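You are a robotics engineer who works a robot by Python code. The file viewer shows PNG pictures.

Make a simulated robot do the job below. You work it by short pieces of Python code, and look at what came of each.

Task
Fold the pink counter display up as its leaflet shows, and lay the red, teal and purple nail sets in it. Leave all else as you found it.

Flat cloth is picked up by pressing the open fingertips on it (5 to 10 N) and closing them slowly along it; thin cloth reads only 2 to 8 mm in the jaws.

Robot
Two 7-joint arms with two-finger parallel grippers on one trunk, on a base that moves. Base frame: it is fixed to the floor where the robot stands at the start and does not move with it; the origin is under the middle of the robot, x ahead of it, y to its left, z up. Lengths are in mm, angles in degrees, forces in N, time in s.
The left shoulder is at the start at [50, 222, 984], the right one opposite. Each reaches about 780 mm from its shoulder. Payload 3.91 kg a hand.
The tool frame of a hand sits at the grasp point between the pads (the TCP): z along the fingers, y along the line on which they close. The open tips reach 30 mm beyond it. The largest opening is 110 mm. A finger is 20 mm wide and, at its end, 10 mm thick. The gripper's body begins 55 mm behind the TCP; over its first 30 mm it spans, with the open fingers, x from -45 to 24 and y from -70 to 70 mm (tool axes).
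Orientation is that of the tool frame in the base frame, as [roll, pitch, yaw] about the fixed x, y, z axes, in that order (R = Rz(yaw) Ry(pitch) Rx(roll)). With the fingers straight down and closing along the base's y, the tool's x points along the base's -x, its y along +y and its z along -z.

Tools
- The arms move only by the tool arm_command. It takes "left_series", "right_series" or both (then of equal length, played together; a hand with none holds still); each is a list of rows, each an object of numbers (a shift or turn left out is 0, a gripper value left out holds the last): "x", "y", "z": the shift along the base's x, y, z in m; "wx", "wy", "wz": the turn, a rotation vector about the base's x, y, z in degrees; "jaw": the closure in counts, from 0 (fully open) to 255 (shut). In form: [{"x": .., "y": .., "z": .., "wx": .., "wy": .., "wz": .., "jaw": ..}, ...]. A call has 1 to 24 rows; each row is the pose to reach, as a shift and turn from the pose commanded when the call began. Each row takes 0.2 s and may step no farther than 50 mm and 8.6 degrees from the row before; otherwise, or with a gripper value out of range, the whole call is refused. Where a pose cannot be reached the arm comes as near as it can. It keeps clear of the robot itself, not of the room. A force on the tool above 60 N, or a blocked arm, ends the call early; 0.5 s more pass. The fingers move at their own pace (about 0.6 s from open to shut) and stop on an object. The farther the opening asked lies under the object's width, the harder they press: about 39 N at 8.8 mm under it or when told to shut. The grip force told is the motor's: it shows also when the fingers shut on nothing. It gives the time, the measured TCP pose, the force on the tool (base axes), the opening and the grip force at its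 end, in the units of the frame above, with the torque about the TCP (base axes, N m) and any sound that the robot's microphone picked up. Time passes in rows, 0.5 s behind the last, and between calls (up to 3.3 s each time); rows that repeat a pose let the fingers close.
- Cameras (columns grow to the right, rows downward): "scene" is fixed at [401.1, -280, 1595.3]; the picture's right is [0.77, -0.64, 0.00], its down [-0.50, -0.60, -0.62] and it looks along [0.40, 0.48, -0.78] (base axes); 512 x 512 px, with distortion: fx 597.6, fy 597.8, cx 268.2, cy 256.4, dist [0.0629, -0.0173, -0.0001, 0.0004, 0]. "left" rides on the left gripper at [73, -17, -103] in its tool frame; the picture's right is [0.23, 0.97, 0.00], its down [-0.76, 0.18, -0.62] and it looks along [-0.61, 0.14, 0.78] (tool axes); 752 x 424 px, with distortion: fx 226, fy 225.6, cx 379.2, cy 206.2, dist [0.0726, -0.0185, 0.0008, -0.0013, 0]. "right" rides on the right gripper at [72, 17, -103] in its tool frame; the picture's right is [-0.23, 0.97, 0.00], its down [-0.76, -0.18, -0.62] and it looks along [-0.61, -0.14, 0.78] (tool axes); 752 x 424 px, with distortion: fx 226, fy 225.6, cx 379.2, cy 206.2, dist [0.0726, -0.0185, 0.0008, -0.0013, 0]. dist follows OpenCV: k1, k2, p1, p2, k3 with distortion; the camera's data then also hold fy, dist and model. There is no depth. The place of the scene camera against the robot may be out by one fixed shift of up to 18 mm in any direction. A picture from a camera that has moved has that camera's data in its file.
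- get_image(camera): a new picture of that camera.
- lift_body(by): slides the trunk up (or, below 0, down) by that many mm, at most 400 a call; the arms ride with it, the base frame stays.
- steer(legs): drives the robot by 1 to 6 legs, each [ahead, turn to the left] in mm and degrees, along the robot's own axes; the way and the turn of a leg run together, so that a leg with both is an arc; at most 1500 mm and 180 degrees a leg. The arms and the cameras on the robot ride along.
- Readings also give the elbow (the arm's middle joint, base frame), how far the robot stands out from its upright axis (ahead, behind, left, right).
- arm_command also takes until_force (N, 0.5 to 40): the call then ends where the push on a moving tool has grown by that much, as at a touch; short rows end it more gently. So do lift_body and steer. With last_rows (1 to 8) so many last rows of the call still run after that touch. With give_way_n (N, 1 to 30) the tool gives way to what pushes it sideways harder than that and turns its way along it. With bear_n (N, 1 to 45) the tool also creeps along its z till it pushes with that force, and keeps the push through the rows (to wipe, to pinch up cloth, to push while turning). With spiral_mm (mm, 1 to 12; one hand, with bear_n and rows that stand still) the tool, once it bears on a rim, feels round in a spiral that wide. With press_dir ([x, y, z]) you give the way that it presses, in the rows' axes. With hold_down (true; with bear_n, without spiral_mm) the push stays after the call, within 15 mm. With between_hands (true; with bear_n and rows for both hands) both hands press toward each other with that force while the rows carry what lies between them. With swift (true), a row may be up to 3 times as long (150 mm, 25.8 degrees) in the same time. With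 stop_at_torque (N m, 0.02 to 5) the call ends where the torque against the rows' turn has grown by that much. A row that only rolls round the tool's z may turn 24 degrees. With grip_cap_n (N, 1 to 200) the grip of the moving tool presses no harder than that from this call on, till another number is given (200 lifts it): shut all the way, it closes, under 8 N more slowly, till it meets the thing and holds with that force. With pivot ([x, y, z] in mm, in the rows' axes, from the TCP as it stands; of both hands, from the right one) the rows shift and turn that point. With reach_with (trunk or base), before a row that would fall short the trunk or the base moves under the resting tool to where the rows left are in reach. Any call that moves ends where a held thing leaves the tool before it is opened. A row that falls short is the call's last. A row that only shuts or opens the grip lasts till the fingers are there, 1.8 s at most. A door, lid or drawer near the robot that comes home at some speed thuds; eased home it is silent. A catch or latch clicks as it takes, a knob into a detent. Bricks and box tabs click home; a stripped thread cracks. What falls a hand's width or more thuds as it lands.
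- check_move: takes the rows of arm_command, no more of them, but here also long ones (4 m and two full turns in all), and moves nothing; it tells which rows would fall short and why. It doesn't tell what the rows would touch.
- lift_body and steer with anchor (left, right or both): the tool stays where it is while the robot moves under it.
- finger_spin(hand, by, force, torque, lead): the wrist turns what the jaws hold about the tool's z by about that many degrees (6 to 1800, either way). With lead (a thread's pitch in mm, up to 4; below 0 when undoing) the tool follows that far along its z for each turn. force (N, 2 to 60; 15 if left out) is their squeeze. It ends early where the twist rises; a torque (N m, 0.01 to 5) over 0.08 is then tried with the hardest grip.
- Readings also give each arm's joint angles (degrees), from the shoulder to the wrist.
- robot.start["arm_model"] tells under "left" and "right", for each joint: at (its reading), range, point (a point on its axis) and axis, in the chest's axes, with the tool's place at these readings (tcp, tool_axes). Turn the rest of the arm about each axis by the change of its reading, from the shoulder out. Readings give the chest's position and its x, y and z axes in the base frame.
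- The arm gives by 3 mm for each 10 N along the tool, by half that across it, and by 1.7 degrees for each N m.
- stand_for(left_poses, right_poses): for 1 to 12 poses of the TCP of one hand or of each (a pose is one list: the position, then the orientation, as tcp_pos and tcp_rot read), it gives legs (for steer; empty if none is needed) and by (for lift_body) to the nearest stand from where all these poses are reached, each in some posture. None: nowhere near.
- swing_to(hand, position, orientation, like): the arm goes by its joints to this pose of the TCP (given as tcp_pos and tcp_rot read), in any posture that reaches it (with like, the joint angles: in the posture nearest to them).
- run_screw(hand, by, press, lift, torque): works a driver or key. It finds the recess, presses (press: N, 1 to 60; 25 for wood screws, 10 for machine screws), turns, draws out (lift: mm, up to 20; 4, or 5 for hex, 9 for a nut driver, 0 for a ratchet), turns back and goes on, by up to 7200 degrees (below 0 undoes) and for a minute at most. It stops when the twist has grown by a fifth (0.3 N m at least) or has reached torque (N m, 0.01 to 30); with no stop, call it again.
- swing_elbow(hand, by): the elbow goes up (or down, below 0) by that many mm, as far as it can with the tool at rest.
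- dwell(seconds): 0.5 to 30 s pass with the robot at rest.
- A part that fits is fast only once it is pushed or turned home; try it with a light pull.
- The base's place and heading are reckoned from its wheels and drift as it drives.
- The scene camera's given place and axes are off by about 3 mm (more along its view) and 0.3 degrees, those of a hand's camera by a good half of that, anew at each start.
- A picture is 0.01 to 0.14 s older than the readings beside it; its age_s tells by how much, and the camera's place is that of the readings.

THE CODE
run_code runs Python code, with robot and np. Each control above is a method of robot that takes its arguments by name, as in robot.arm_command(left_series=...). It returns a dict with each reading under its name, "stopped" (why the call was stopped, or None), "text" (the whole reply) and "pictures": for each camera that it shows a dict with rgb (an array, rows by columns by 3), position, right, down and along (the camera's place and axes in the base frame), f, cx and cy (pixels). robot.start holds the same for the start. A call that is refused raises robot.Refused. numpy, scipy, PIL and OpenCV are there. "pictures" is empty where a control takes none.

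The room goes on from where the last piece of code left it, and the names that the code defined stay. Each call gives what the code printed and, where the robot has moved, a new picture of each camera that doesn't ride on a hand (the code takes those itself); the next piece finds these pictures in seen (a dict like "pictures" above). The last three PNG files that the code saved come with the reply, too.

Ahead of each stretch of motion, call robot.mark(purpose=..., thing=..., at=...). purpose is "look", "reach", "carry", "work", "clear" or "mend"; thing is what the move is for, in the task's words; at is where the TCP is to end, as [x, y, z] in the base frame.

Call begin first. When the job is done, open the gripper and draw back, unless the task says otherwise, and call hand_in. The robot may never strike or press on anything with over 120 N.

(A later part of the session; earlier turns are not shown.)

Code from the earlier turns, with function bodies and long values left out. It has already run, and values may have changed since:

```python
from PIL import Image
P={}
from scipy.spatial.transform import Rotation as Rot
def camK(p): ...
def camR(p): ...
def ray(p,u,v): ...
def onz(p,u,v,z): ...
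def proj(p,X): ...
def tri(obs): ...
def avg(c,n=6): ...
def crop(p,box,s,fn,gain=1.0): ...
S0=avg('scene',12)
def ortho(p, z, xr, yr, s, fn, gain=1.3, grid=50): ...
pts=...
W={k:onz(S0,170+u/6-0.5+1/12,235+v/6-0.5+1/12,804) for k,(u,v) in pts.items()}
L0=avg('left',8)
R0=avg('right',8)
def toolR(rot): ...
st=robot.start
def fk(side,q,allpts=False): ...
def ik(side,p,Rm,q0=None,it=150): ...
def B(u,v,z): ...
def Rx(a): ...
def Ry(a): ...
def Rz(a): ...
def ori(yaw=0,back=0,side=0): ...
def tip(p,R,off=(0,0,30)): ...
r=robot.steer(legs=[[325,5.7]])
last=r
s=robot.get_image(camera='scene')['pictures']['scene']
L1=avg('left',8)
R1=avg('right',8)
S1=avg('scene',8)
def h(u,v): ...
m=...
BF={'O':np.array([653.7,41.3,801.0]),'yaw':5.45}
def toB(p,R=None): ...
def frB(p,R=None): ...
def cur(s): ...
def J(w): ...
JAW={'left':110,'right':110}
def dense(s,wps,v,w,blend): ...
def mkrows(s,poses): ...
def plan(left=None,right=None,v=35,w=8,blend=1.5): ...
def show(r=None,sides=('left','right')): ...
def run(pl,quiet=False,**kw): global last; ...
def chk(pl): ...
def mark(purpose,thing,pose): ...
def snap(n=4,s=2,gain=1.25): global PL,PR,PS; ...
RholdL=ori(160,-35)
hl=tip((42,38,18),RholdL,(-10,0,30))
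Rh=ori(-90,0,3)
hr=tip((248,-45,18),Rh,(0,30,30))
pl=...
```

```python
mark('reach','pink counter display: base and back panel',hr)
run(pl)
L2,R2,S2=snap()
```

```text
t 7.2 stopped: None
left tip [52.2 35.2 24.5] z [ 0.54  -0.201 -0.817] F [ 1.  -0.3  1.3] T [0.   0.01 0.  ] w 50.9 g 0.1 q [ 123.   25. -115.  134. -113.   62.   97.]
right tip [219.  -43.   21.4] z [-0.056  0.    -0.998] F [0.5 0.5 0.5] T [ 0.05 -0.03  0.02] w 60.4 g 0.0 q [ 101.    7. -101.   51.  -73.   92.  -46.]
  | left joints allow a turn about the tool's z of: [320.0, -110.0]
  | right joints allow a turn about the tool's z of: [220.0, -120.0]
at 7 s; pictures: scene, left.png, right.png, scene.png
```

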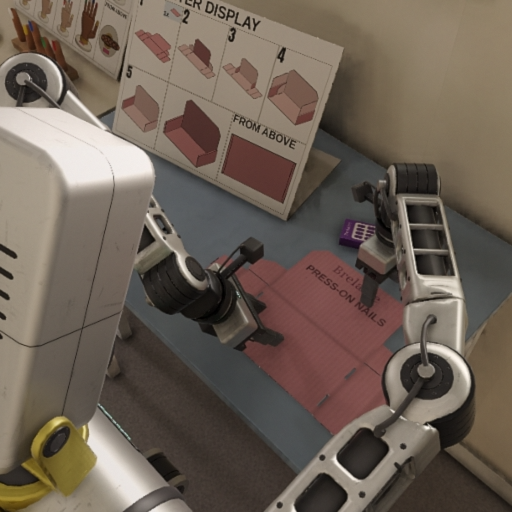

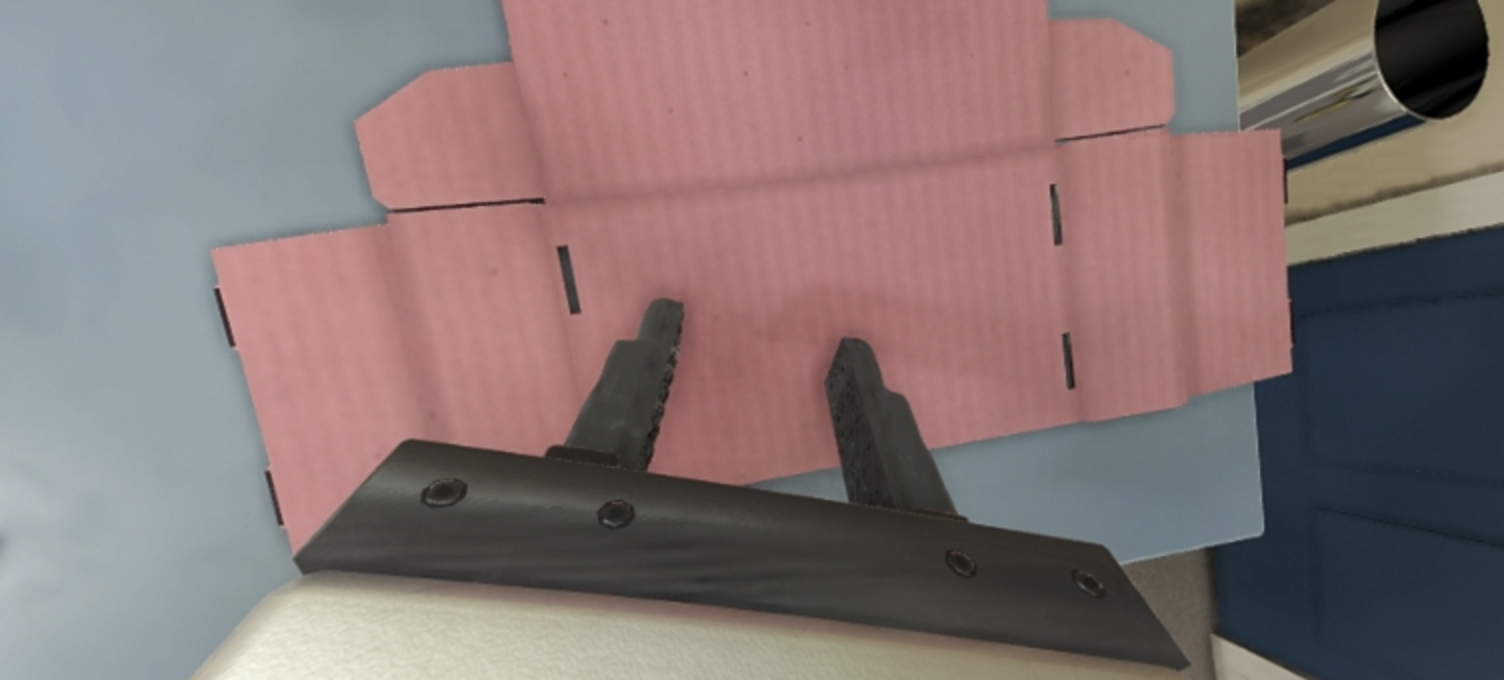

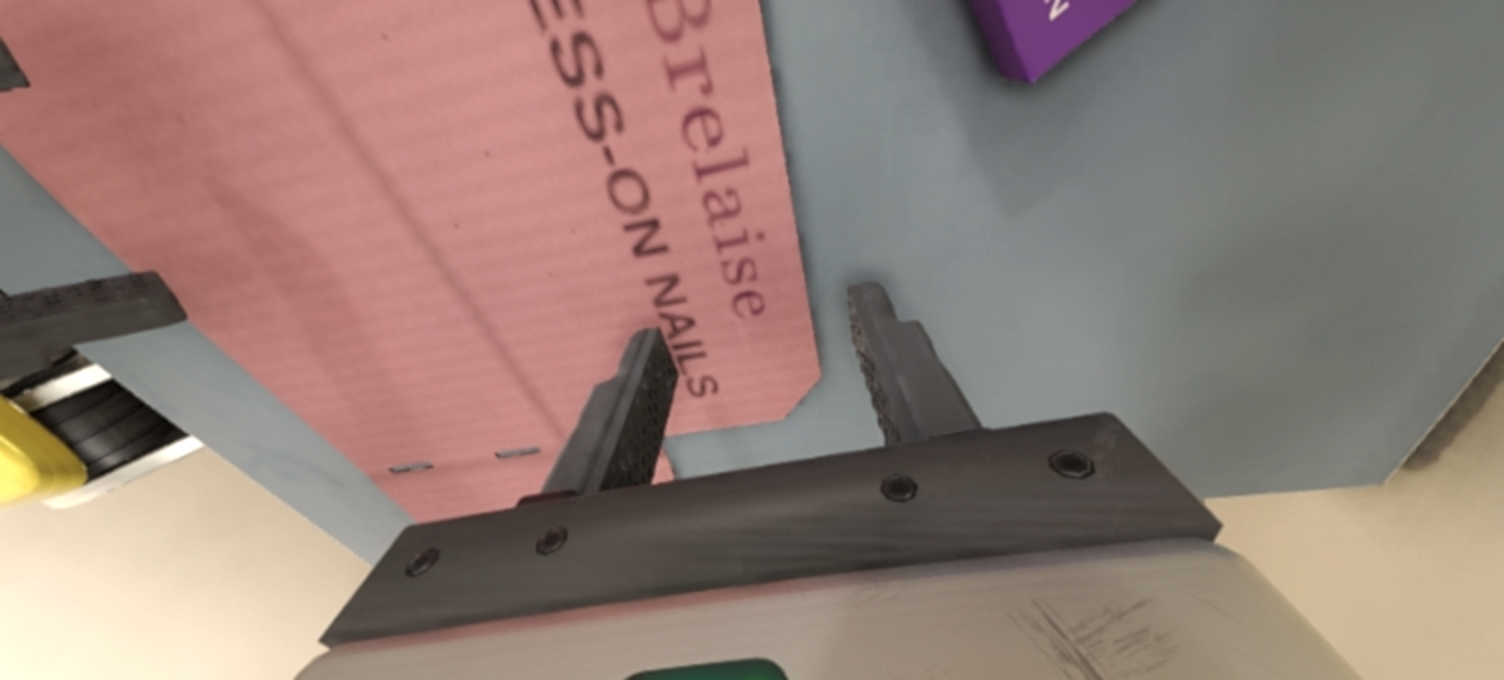

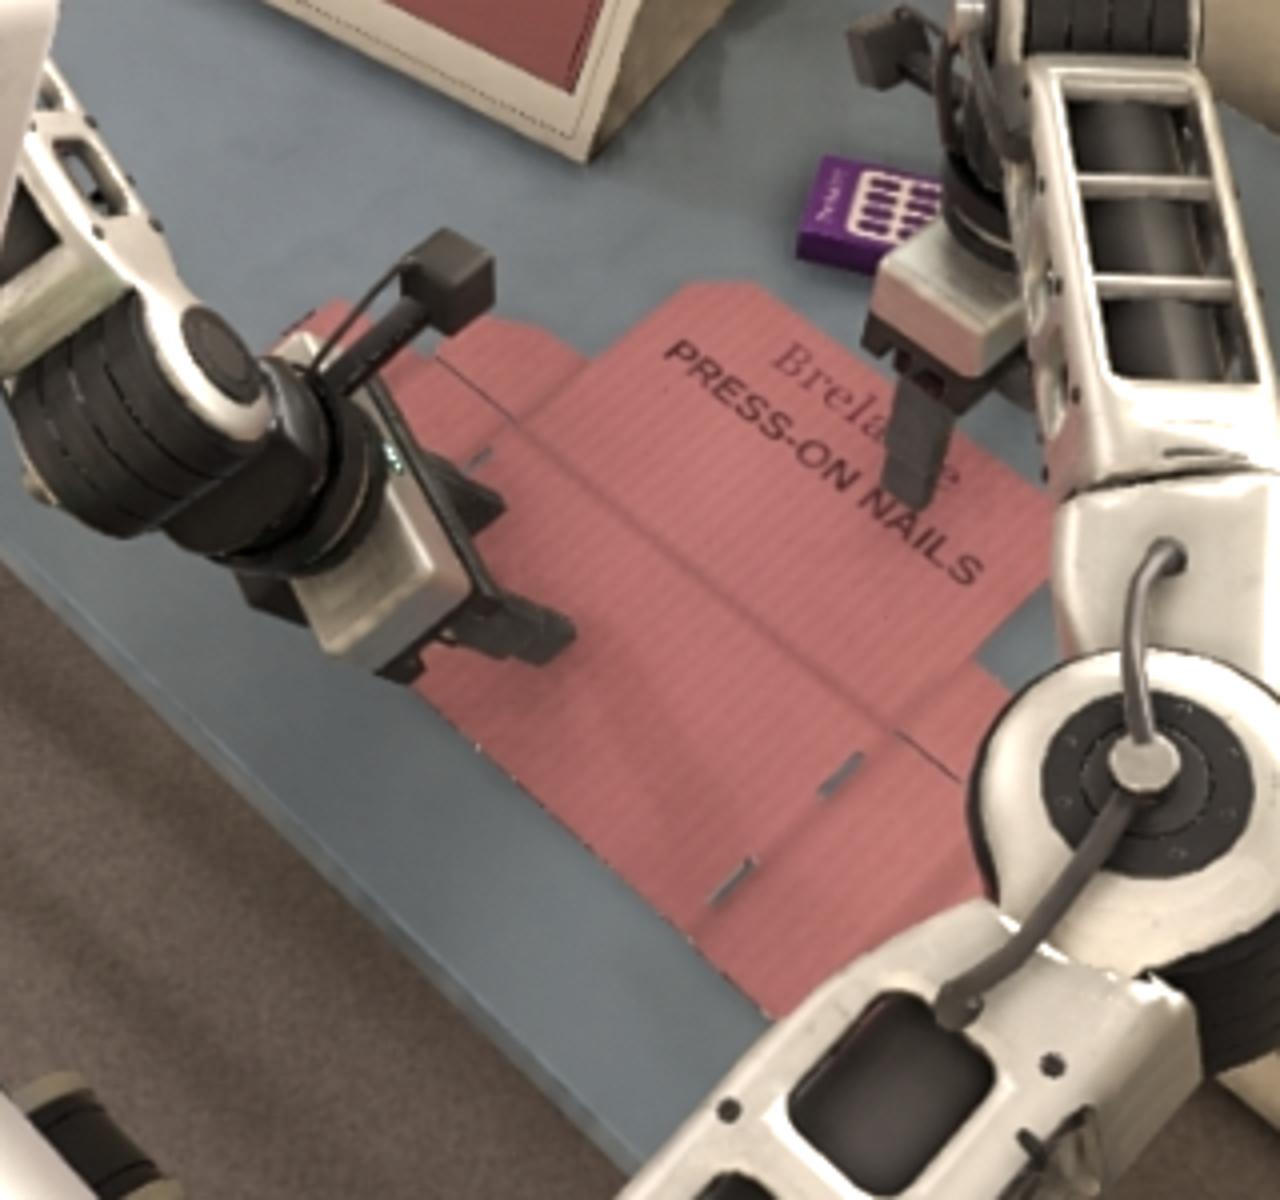

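```python
def hold(s,n=14,dz=6,rows=6):
    p,R=cur(s)
    return run({s:[(p-[0,0,dz*min(1,(k+1)/2)],R,None) for k in range(rows)]},bear_n=n,press_dir=[0,0,-1],hold_down=True)
mark('work','pink counter display: hold the base down',tip((42,38,2),RholdL,(-10,0,30)))
hold('left')
p,R=cur('left');print([ (p+R@[-10,y,30]).round(1) for y in (-25,25)])
```

```text
t 8.5 stopped: None
left tip [50.6 36.3  7.4] z [ 0.549 -0.198 -0.812] F [-1.3  2.  13.8] T [-0.01 -0.1   0.05] w 50.9 g 0.3 q [ 120.   24. -116.  134. -118.   63.  100.]
right tip [218.6 -43.   21.4] z [-0.056  0.    -0.998] F [-0.1  0.2 -0.1] T [-0.   -0.02  0.  ] w 60.4 g 0.0 q [ 101.    7. -101.   51.  -73.   92.  -46.]
  | left_mean force: [-1.35, 1.68, 12.4]
  | left_still pressing with: 14
  | right_mean force: [0.18, -0.18, 0.22]
  | left joints allow a turn about the tool's z of: [320.0, -110.0]
[array([51.5, 62.6,  1.6]), array([34.5, 15.6,  1.6])]
at 9 s; pictures: scene
```

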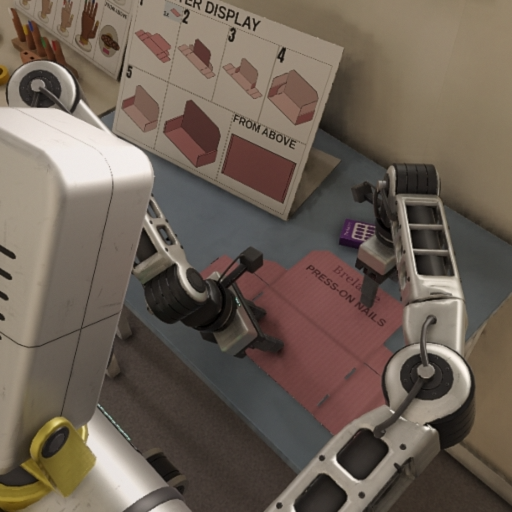

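```python
from scipy.optimize import least_squares
CAL={'left':np.zeros(6),'right':np.zeros(6),'scene':np.zeros(6)}
def cor(p,cal=None):
    cal=cal or CAL
    s=p.get('side','scene');c=cal[s];q=dict(p)
    Rt=p['tcp'][1] if s!='scene' else np.eye(3)
    q['position']=np.array(p['position'])+Rt@c[:3]
    dR=Rot.from_rotvec(Rt@np.radians(c[3:])).as_matrix()
    for k in ('right','down','along'): q[k]=dR@np.array(p[k])
    return q
obs=[]
for k,(a,b) in m.items(): obs+= [(L1,k,h(*a)),(R1,k,h(*b))]
obs+=[(L1,'FL',h(818,154)),(R1,'FR',h(566,148))]
for k,a in {'BL':(212,249),'BR':(1280,129),'FR':(1291,372),'slotL2a':(575,313),'slotL2b':(562,246),'slotR2a':(1058,244),'slotR2b':(1053,184),'slotR1a':(1071,388),'slotR1b':(1066,333),'earL0':(511,62),'earR0':(1049,20),'earL2':(354,121),'earL1':(428,70),'earR2':(1172,51),'earR1':(1112,17)}.items(): obs.append((L2,k,h(*a)))
for k,a in {'hR2':(820,377),'hR1':(785,419),'earR0':(667,437),'slotR1a':(389,470),'slotR1b':(432,466),'slotR2a':(496,455),'slotR2b':(539,451)}.items(): obs.append((R2,k,h(*a)))
names=sorted({o[1] for o in obs})
for k in names: obs.append((S0,k,(170+pts[k][0]/6-0.42,235+pts[k][1]/6-0.42)))
# finger pad corners seen by own camera (tool coordinates)
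fo=[(R0,(10,55,30),(200+1063/4-.37,115+76/4-.37)),(R0,(-10,55,30),(200+1061/4-.37,115+190/4-.37)),(R0,(10,-55,30),(200+381/4-.37,115+226/4-.37)),(R0,(-10,-55,30),(200+426/4-.37,115+313/4-.37)),
    (L0,(10,-55,30),(180+452/4-.37,120+85/4-.37)),(L0,(-10,-55,30),(180+455/4-.37,120+192/4-.37)),(L0,(10,55,30),(180+1130/4-.37,120+228/4-.37)),(L0,(-10,55,30),(180+1083/4-.37,120+315/4-.37))]
def res(x):
    cal={'left':x[:6],'right':x[6:12],'scene':x[12:18]};X={k:np.r_[x[18+2*i:20+2*i],802.7] for i,k in enumerate(names)}
    r=[(proj(cor(p,cal),X[k])[0]-uv)/0.6 for p,k,uv in obs]
    for p,t,uv in fo: r.append((proj(cor(p,cal),p['tcp'][0]+p['tcp'][1]@t)[0]-uv)/1.5)
    r+=[x[:3]/2,x[3:6]/.25,x[6:9]/2,x[9:12]/.25,x[12:15]/12,x[15:18]/.4]
    return np.concatenate(r)
for p,c in ((L0,'left'),(R0,'right')): p['tcp']=(np.array(st[c+'_tcp_pos']),toolR(st[c+'_tcp_rot']));p['side']=c
x0=np.r_[np.zeros(18),np.concatenate([W[k][:2]+[-6,-9] for k in names])]
sol=least_squares(res,x0,loss='soft_l1');x=sol.x
print(np.sqrt(np.mean(sol.fun**2)),x[:18].round(2).reshape(3,6))
CAL={'left':x[:6],'right':x[6:12],'scene':x[12:18]}
for i,k in enumerate(names): print(k,frB(np.r_[x[18+2*i:20+2*i],802.7]).round(1))
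```

```text
0.8121436779137654 [[ 2.04 -0.35 -0.88 -0.04  0.44 -0.03]
 [-1.3   0.4  -1.53  0.19 -0.03 -0.21]
 [-3.51 -5.81 -0.76 -0.12  0.34 -0.2 ]]
BL [104.9 195.7   1.7]
BR [ 104.8 -199.6    1.7]
FL [  4.1 196.3   1.7]
FR [   3.7 -198.8    1.7]
earL0 [155.6  97.9   1.7]
earL1 [153.9 123.7   1.7]
earL2 [139.9 148.2   1.7]
earR0 [ 156.  -100.7    1.7]
earR1 [ 154.5 -126.6    1.7]
earR2 [ 139.7 -151.9    1.7]
hR1 [215.7 -99.7   1.7]
hR2 [234.3 -80.1   1.7]
slotL1a [13.5 94.8  1.7]
slotL1b [37.  95.   1.7]
slotL2a [72.6 94.8  1.7]
slotL2b [95.8 94.8  1.7]
slotR1a [ 13.2 -96.9   1.7]
slotR1b [ 36.2 -97.6   1.7]
slotR2a [ 72.3 -97.1   1.7]
slotR2b [ 95.4 -97.7   1.7]
at 9 s; pictures: none, as the robot has not moved
```

```python
BF['O']=toB((-1,-1.4,0))
def orthoB(p,z,ur,vr,s,fn,gain=1.3,grid=10):
    q=cor(p);Q=Rz(BF['yaw']).T
    q['position']=frB(q['position'])
    for k in ('right','down','along'): q[k]=Q@q[k]
    return ortho(q,z,ur,vr,s,fn,gain,grid)
orthoB(L2,1.7,(-10,170),(70,210),7,'a.png')
p,R=cur('right');print(p+R@[0,30,30])
tg=tip((243,-45,-3),Rh,(0,30,30))
mark('reach','pink counter display: back panel edge',tg)
run(plan(right=[tip((243,-45,6),Rh,(0,30,30)),(*tg,None,1.5)],v=5,blend=0),until_force=2.5)
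p,R=cur('right');print([(p+R@[x,30.2,30]).round(2) for x in (-10,10)])
snap();orthoB(L2,1.7,(-10,170),(70,210),7,'a.png');crop(PR,(250,80,560,260),5,'right.png',1.4)
```

```text
[249.58868068 -41.64355513  19.77213192]
t 11.2 stopped: stopped in row 10 (right hand): the force on the tool changed by as much as was asked; the commanded pose now lies on the row's line, as far along as the tool got
left tip [51.6 37.6  7.4] z [ 0.548 -0.2   -0.812] F [-0.8  3.4 14.2] T [ 0.   -0.1   0.01] w 50.9 g 0.2 q [ 120.   24. -116.  134. -118.   63.  100.]
right tip [211.8 -46.1   1.9] z [-0.054 -0.    -0.999] F [ 1.  -0.9  1.6] T [ 0.01 -0.07 -0.01] w 60.4 g 0.4 q [ 100.    9. -102.   56.  -74.   89.  -44.]
  | left_still pressing with: 14
  | right joints allow a turn about the tool's z of: [220.0, -130.0]
  | stopped in row 10 (right hand): the force on the tool changed by as much as was asked; the commanded pose now lies on the row's line, as far along as the tool got
[array([241.99, -56.07,   0.31]), array([241.97, -36.07,   0.31])]
at 11 s; pictures: scene, scene.png, a.png, right.png
```

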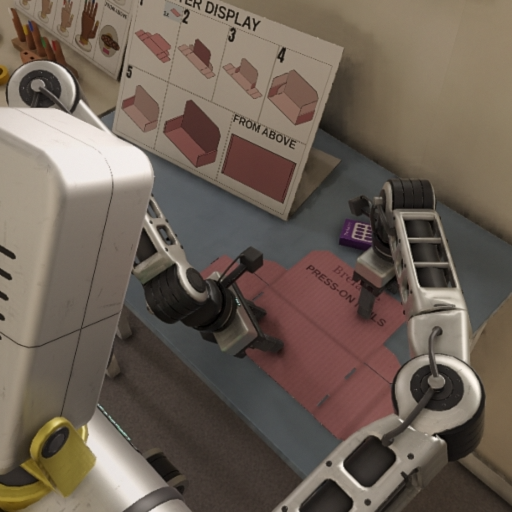

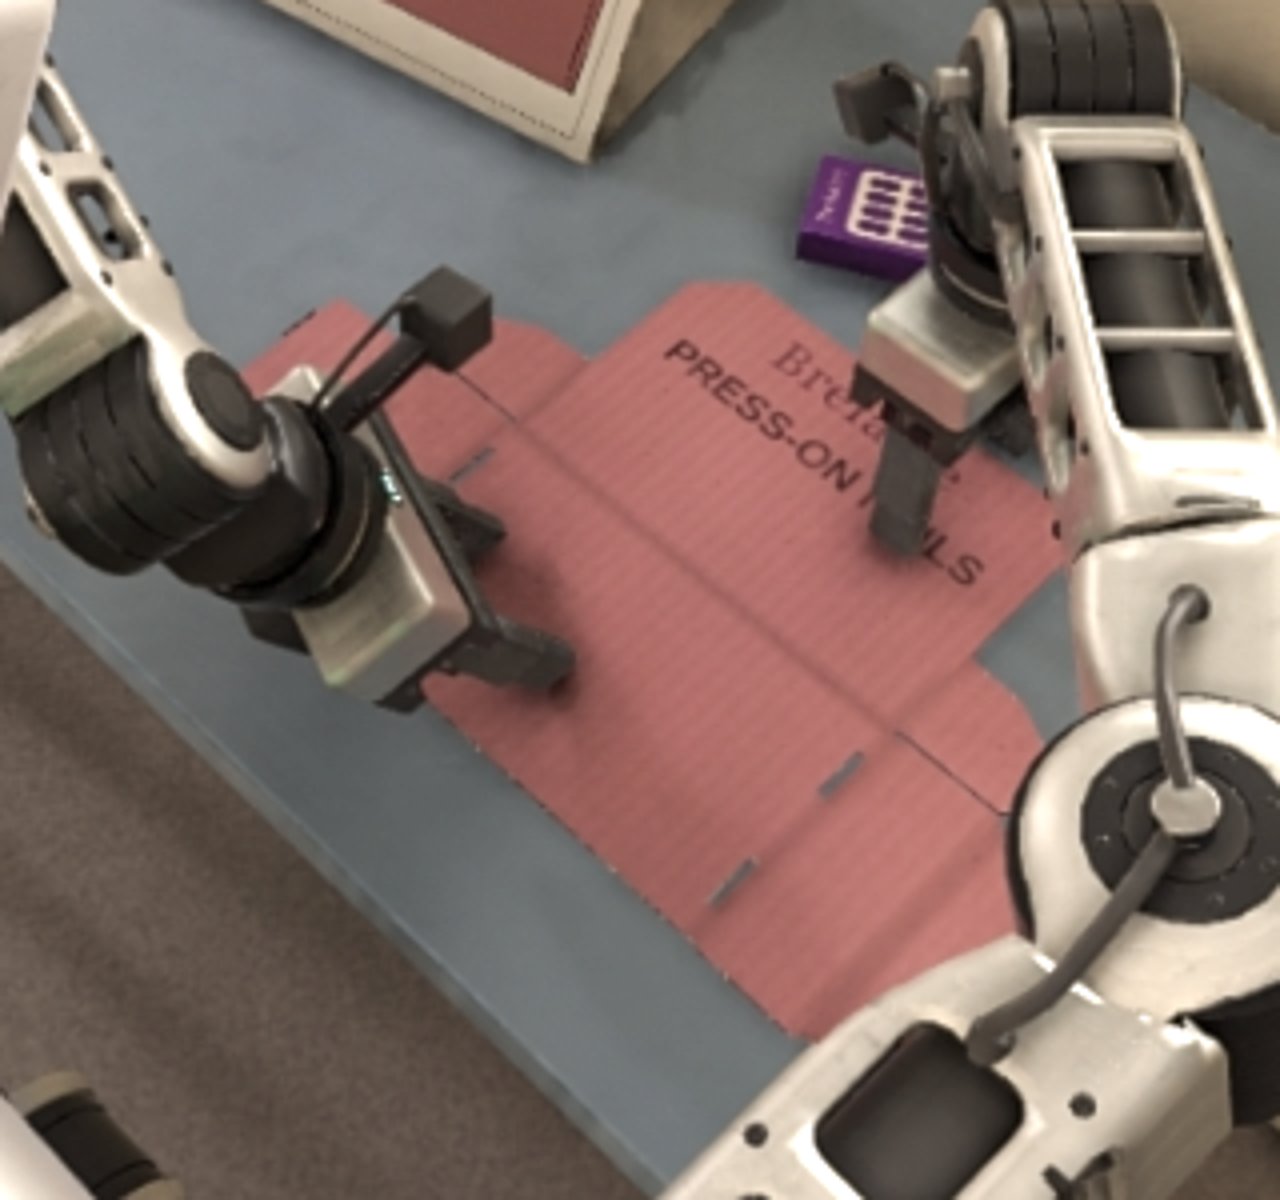

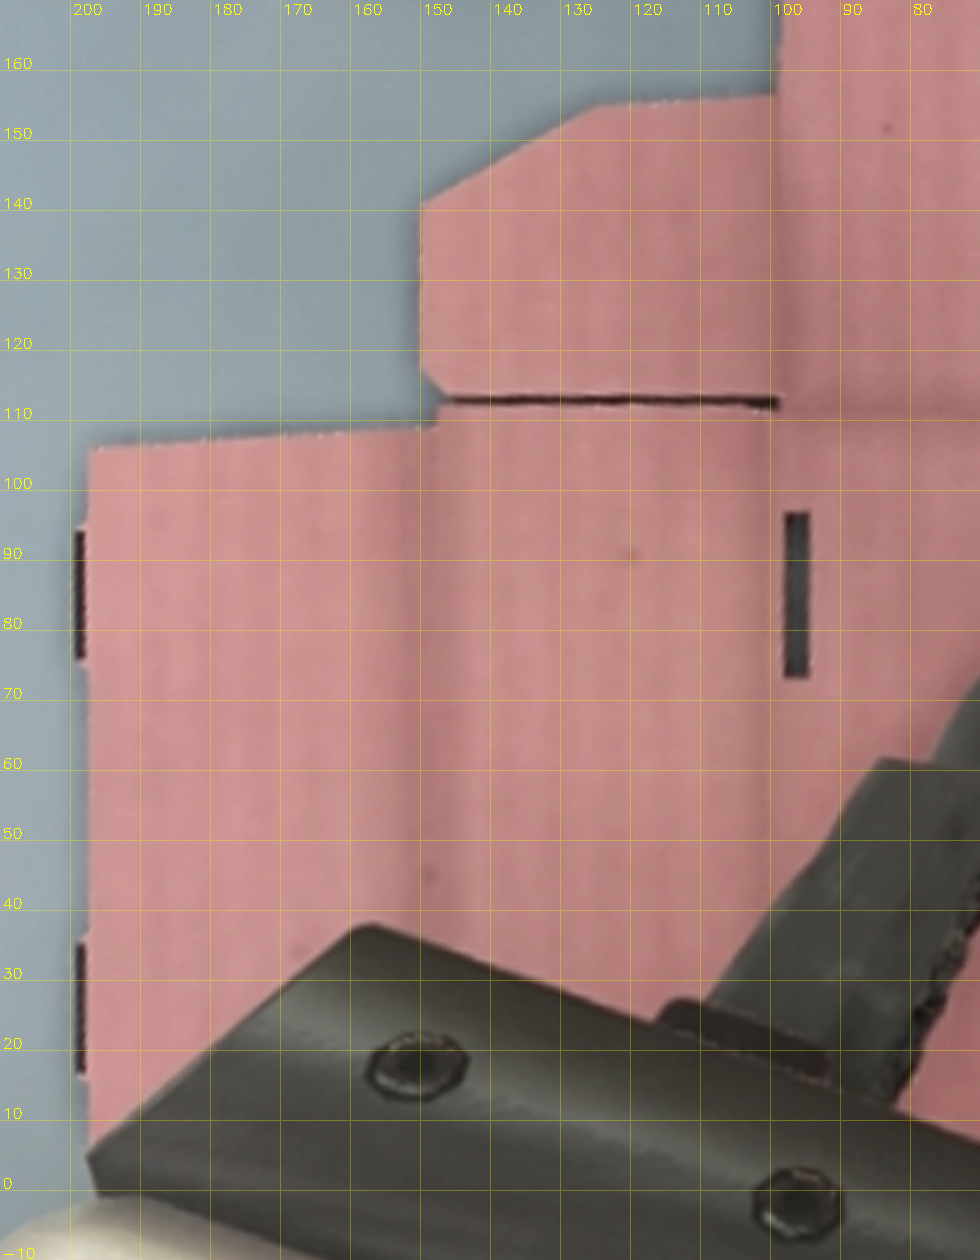

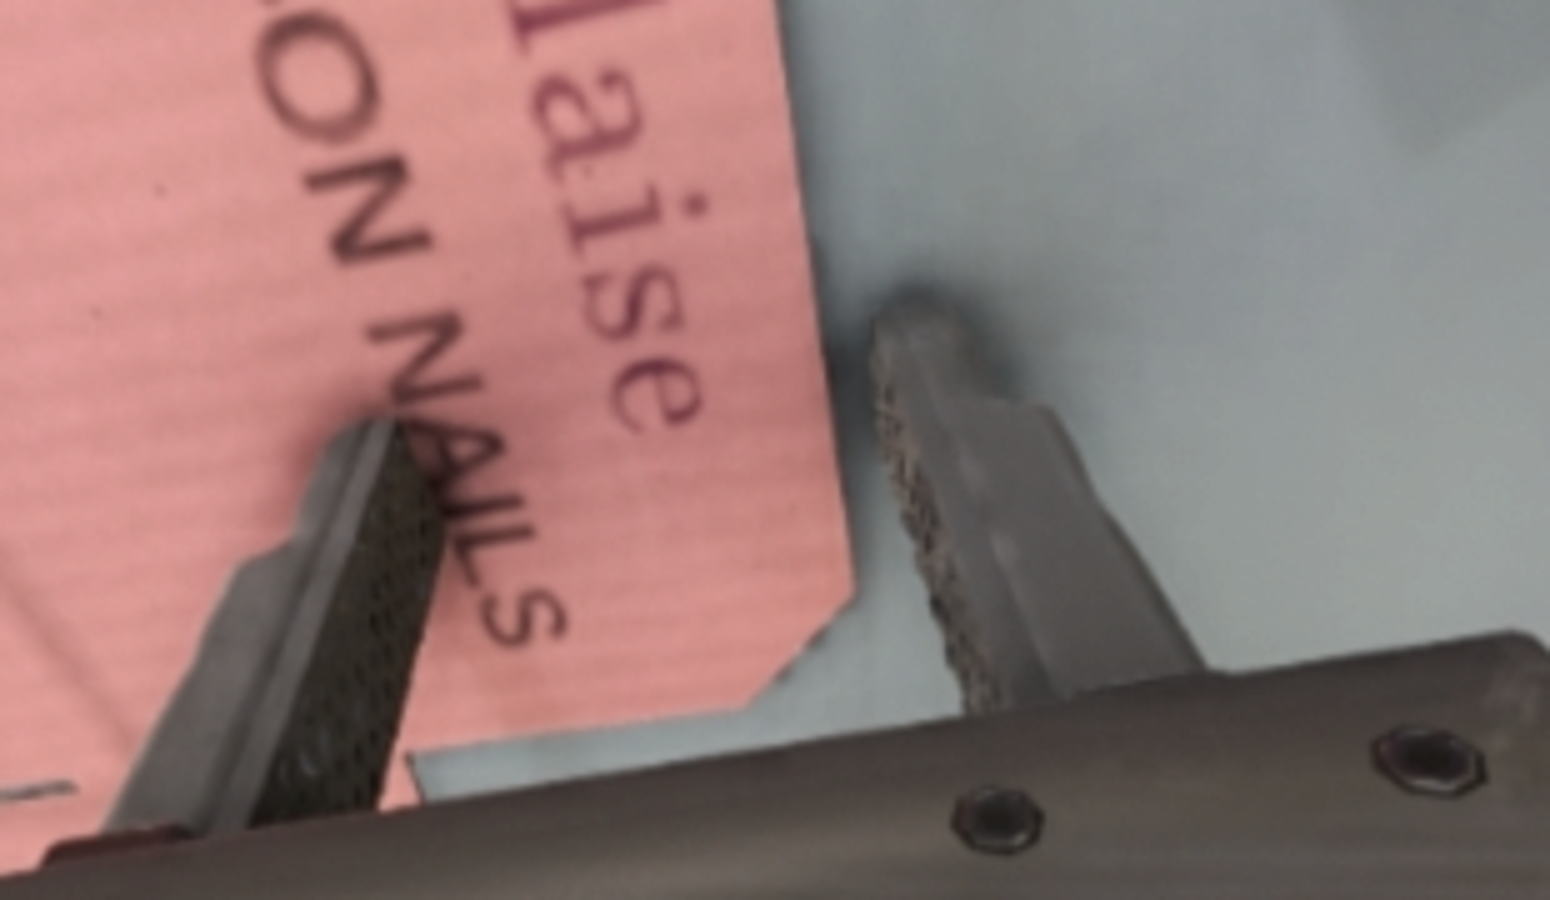

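```python
p,R=cur('right')
mark('work','pink counter display: fold the back panel up',(p+[-7,0,0],R))
run({'right':[(p+[-1.0*k,0,0],R,None) for k in range(1,10)]},until_force=7)
p,R=cur('right');print([(p+R@[x,30.2,30]).round(2) for x in (-10,10)])
PR=avg('right',3);crop(PR,(250,80,560,260),5,'right.png',1.4)
```

```text
t 13.3 stopped: None
left tip [51.2 37.5  7.5] z [ 0.547 -0.2   -0.813] F [-2.9  2.4 14.7] T [ 0.01 -0.07 -0.04] w 50.9 g 0.0 q [ 120.   24. -116.  134. -118.   62.  100.]
right tip [205.  -48.1   1.1] z [-0.042  0.    -0.999] F [ 5.5 -0.3 -0.5] T [ 0.   -0.16 -0.03] w 60.9 g 2.5 q [ 100.   11. -102.   61.  -75.   88.  -42.]
  | left_still pressing with: 14
  | right joints allow a turn about the tool's z of: [220.0, -130.0]
[array([ 2.351e+02, -5.824e+01, -1.400e-01]), array([ 2.3519e+02, -3.8240e+01, -1.4000e-01])]
at 13 s; pictures: scene, right.png
```

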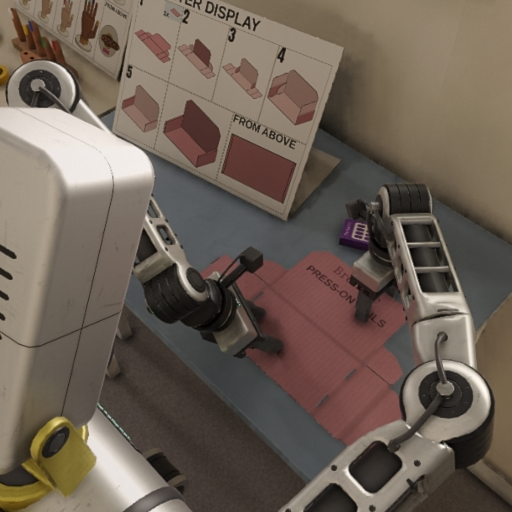

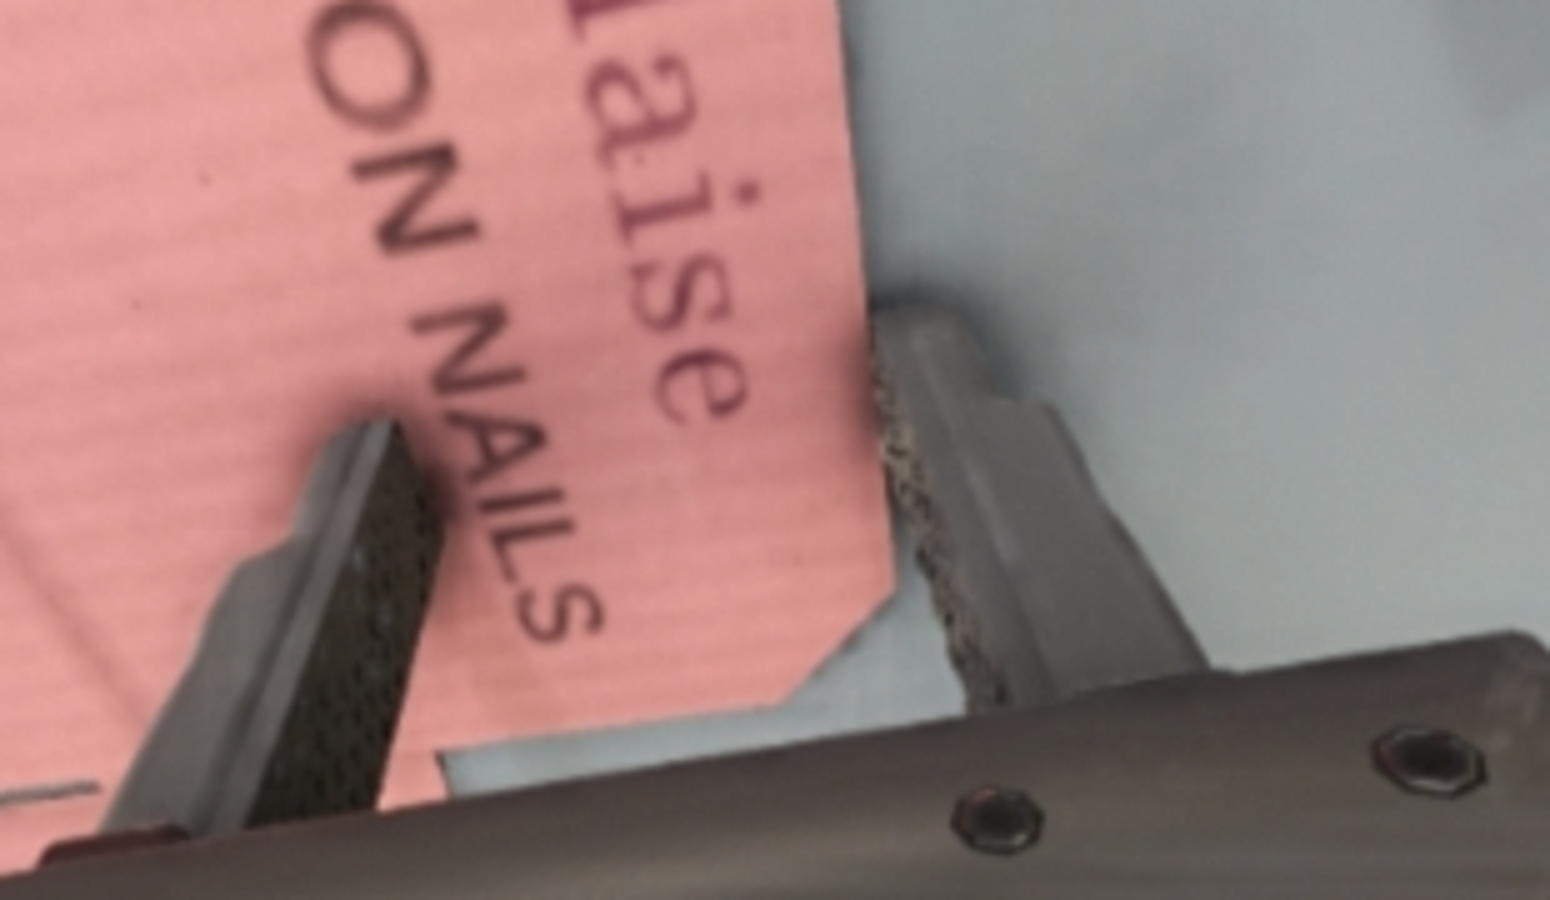

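```python
p,R=cur('right');Lh=123.6
ps=[]
for a in (1,3,6,10,15,20,25,30):
    rr=Lh-0.3-0.7*a/30;t=np.radians(a)
    ps.append((p+[rr*np.cos(t)-Lh,0,rr*np.sin(t)],R,None))
run({'right':ps})
p,R=cur('right');print([(p+R@[x,30.2,30]).round(2) for x in (-10,10)])
snap();
```

```text
t 15.9 stopped: None
left tip [51.1 37.4  7.4] z [ 0.547 -0.203 -0.812] F [-1.2  2.1 13.6] T [-0.01 -0.06 -0.07] w 50.9 g 0.1 q [ 120.   24. -116.  134. -118.   62.  100.]
right tip [185.4 -46.8  61.2] z [-0.052  0.002 -0.999] F [0.9 0.  1. ] T [ 0.02 -0.01 -0.01] w 60.3 g 0.0 q [106.  13. -98.  64. -72.  94. -39.]
  | left_still pressing with: 14
  | right joints allow a turn about the tool's z of: [230.0, -130.0]
[array([215.53, -56.85,  59.64]), array([215.55, -36.85,  59.68])]
at 16 s; pictures: scene, left.png, right.png, scene.png
```

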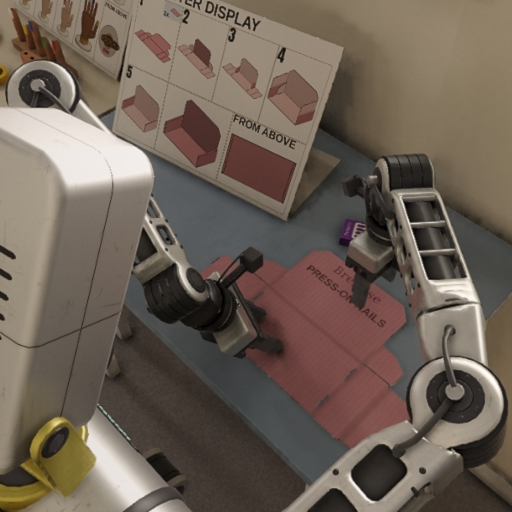

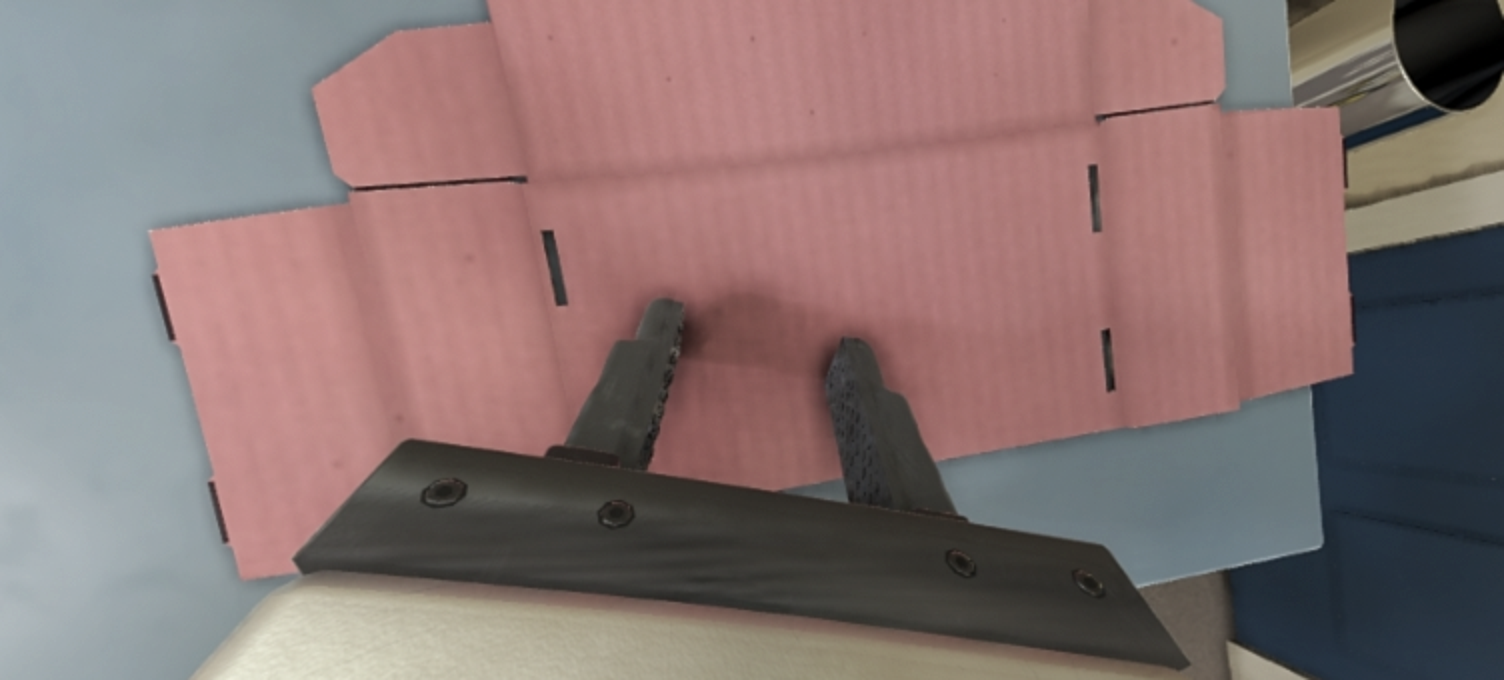

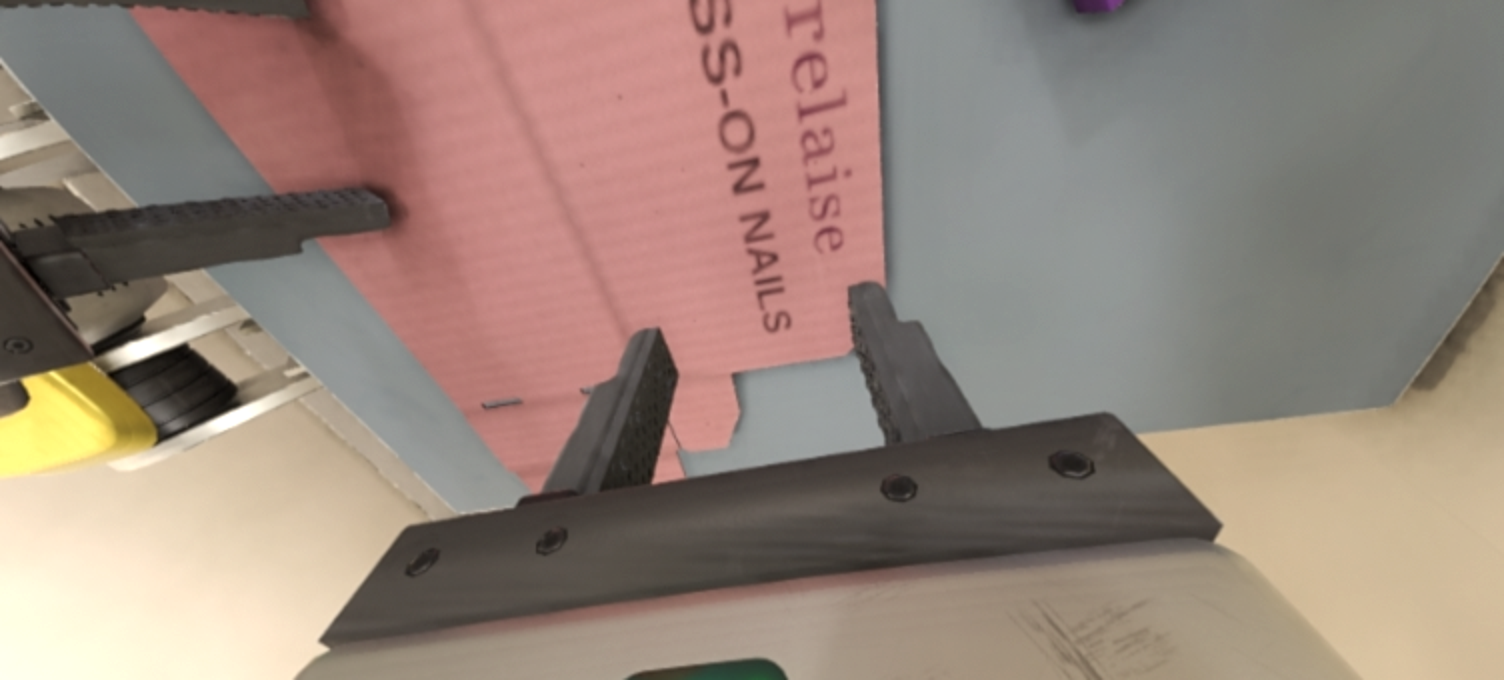

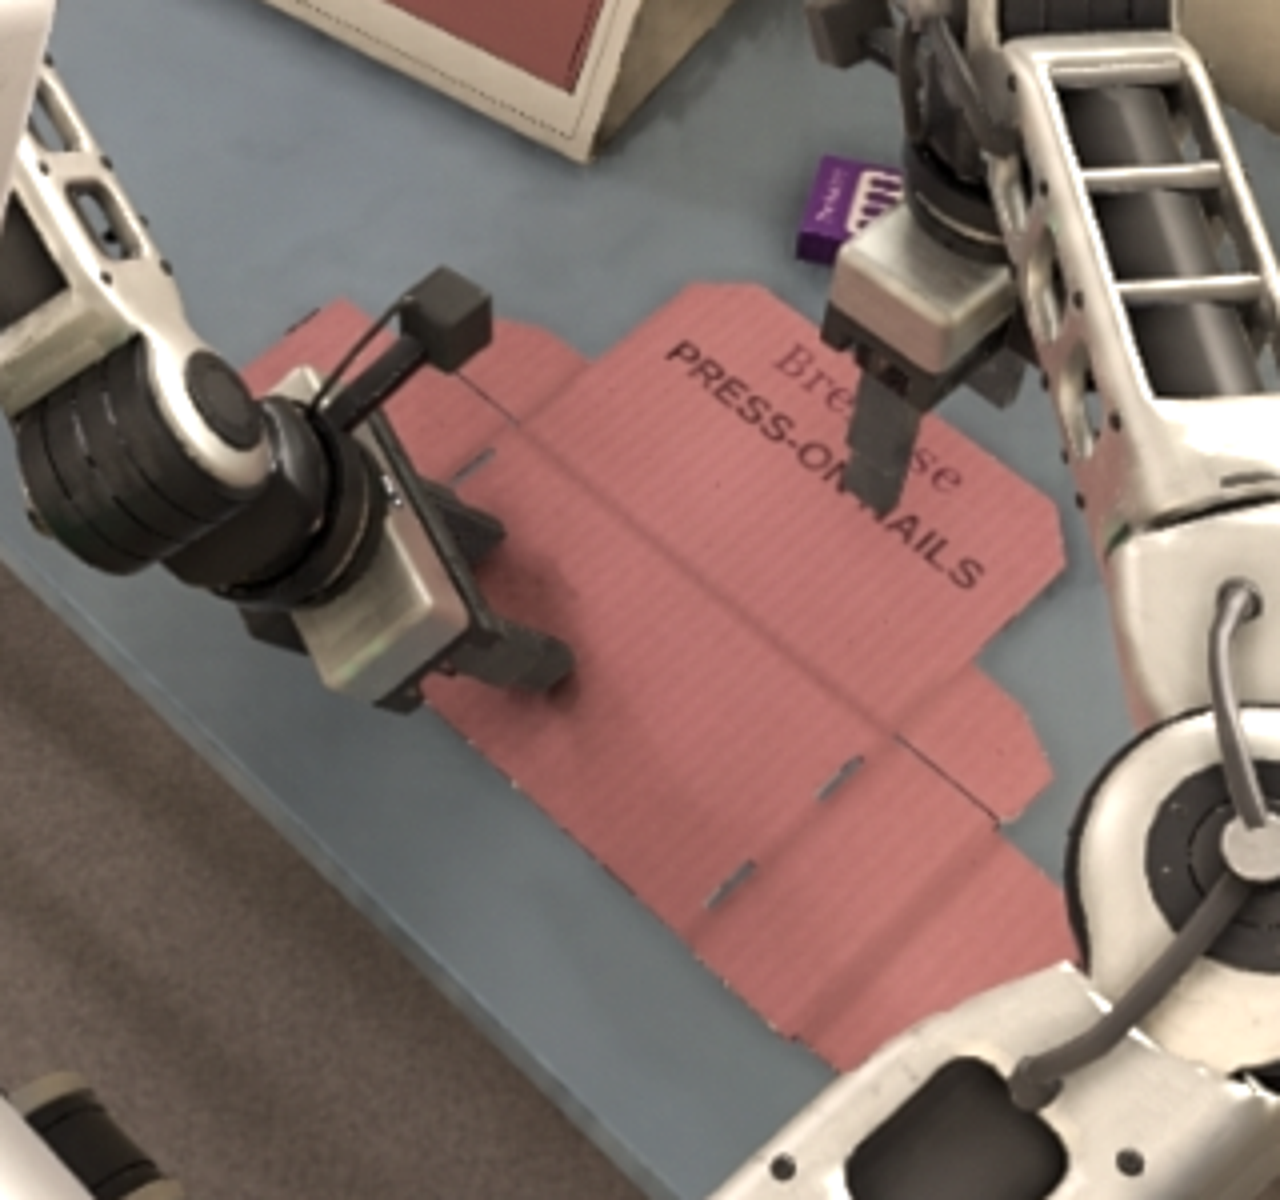

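```python
L3,R3,S3=PL,PR,PS
a=orthoB(R2,1.7,(100,260),(-120,60),4,None,grid=20);b=orthoB(R3,1.7,(100,260),(-120,60),4,None,grid=20)
Image.fromarray(np.hstack([a,b])).save('a.png')
a=orthoB(S0,1.7,(-10,260),(-160,160),2.4,None,grid=20);b=orthoB(S3,1.7,(-10,260),(-160,160),2.4,None,grid=20)
Image.fromarray(np.hstack([a,b])).save('b.png')
def onB(p,u,v,z=1.7): return frB(onz(cor(p),u,v,BF['O'][2]+z))
for k,a in {'BL':(149,230),'BR':(1338,107),'FR':(1353,373),'FL':(241,580)}.items(): print(k,onB(L3,*h(*a)).round(1))
crop(R3,(100,70,220,150),12,'c.png',1.8)
```

```text
BL [106.4 196.7   1.7]
BR [ 103.7 -198.3    1.7]
FR [   2.1 -197.5    1.7]
FL [  5.4 197.5   1.7]
at 16 s; pictures: a.png, b.png, c.png
```

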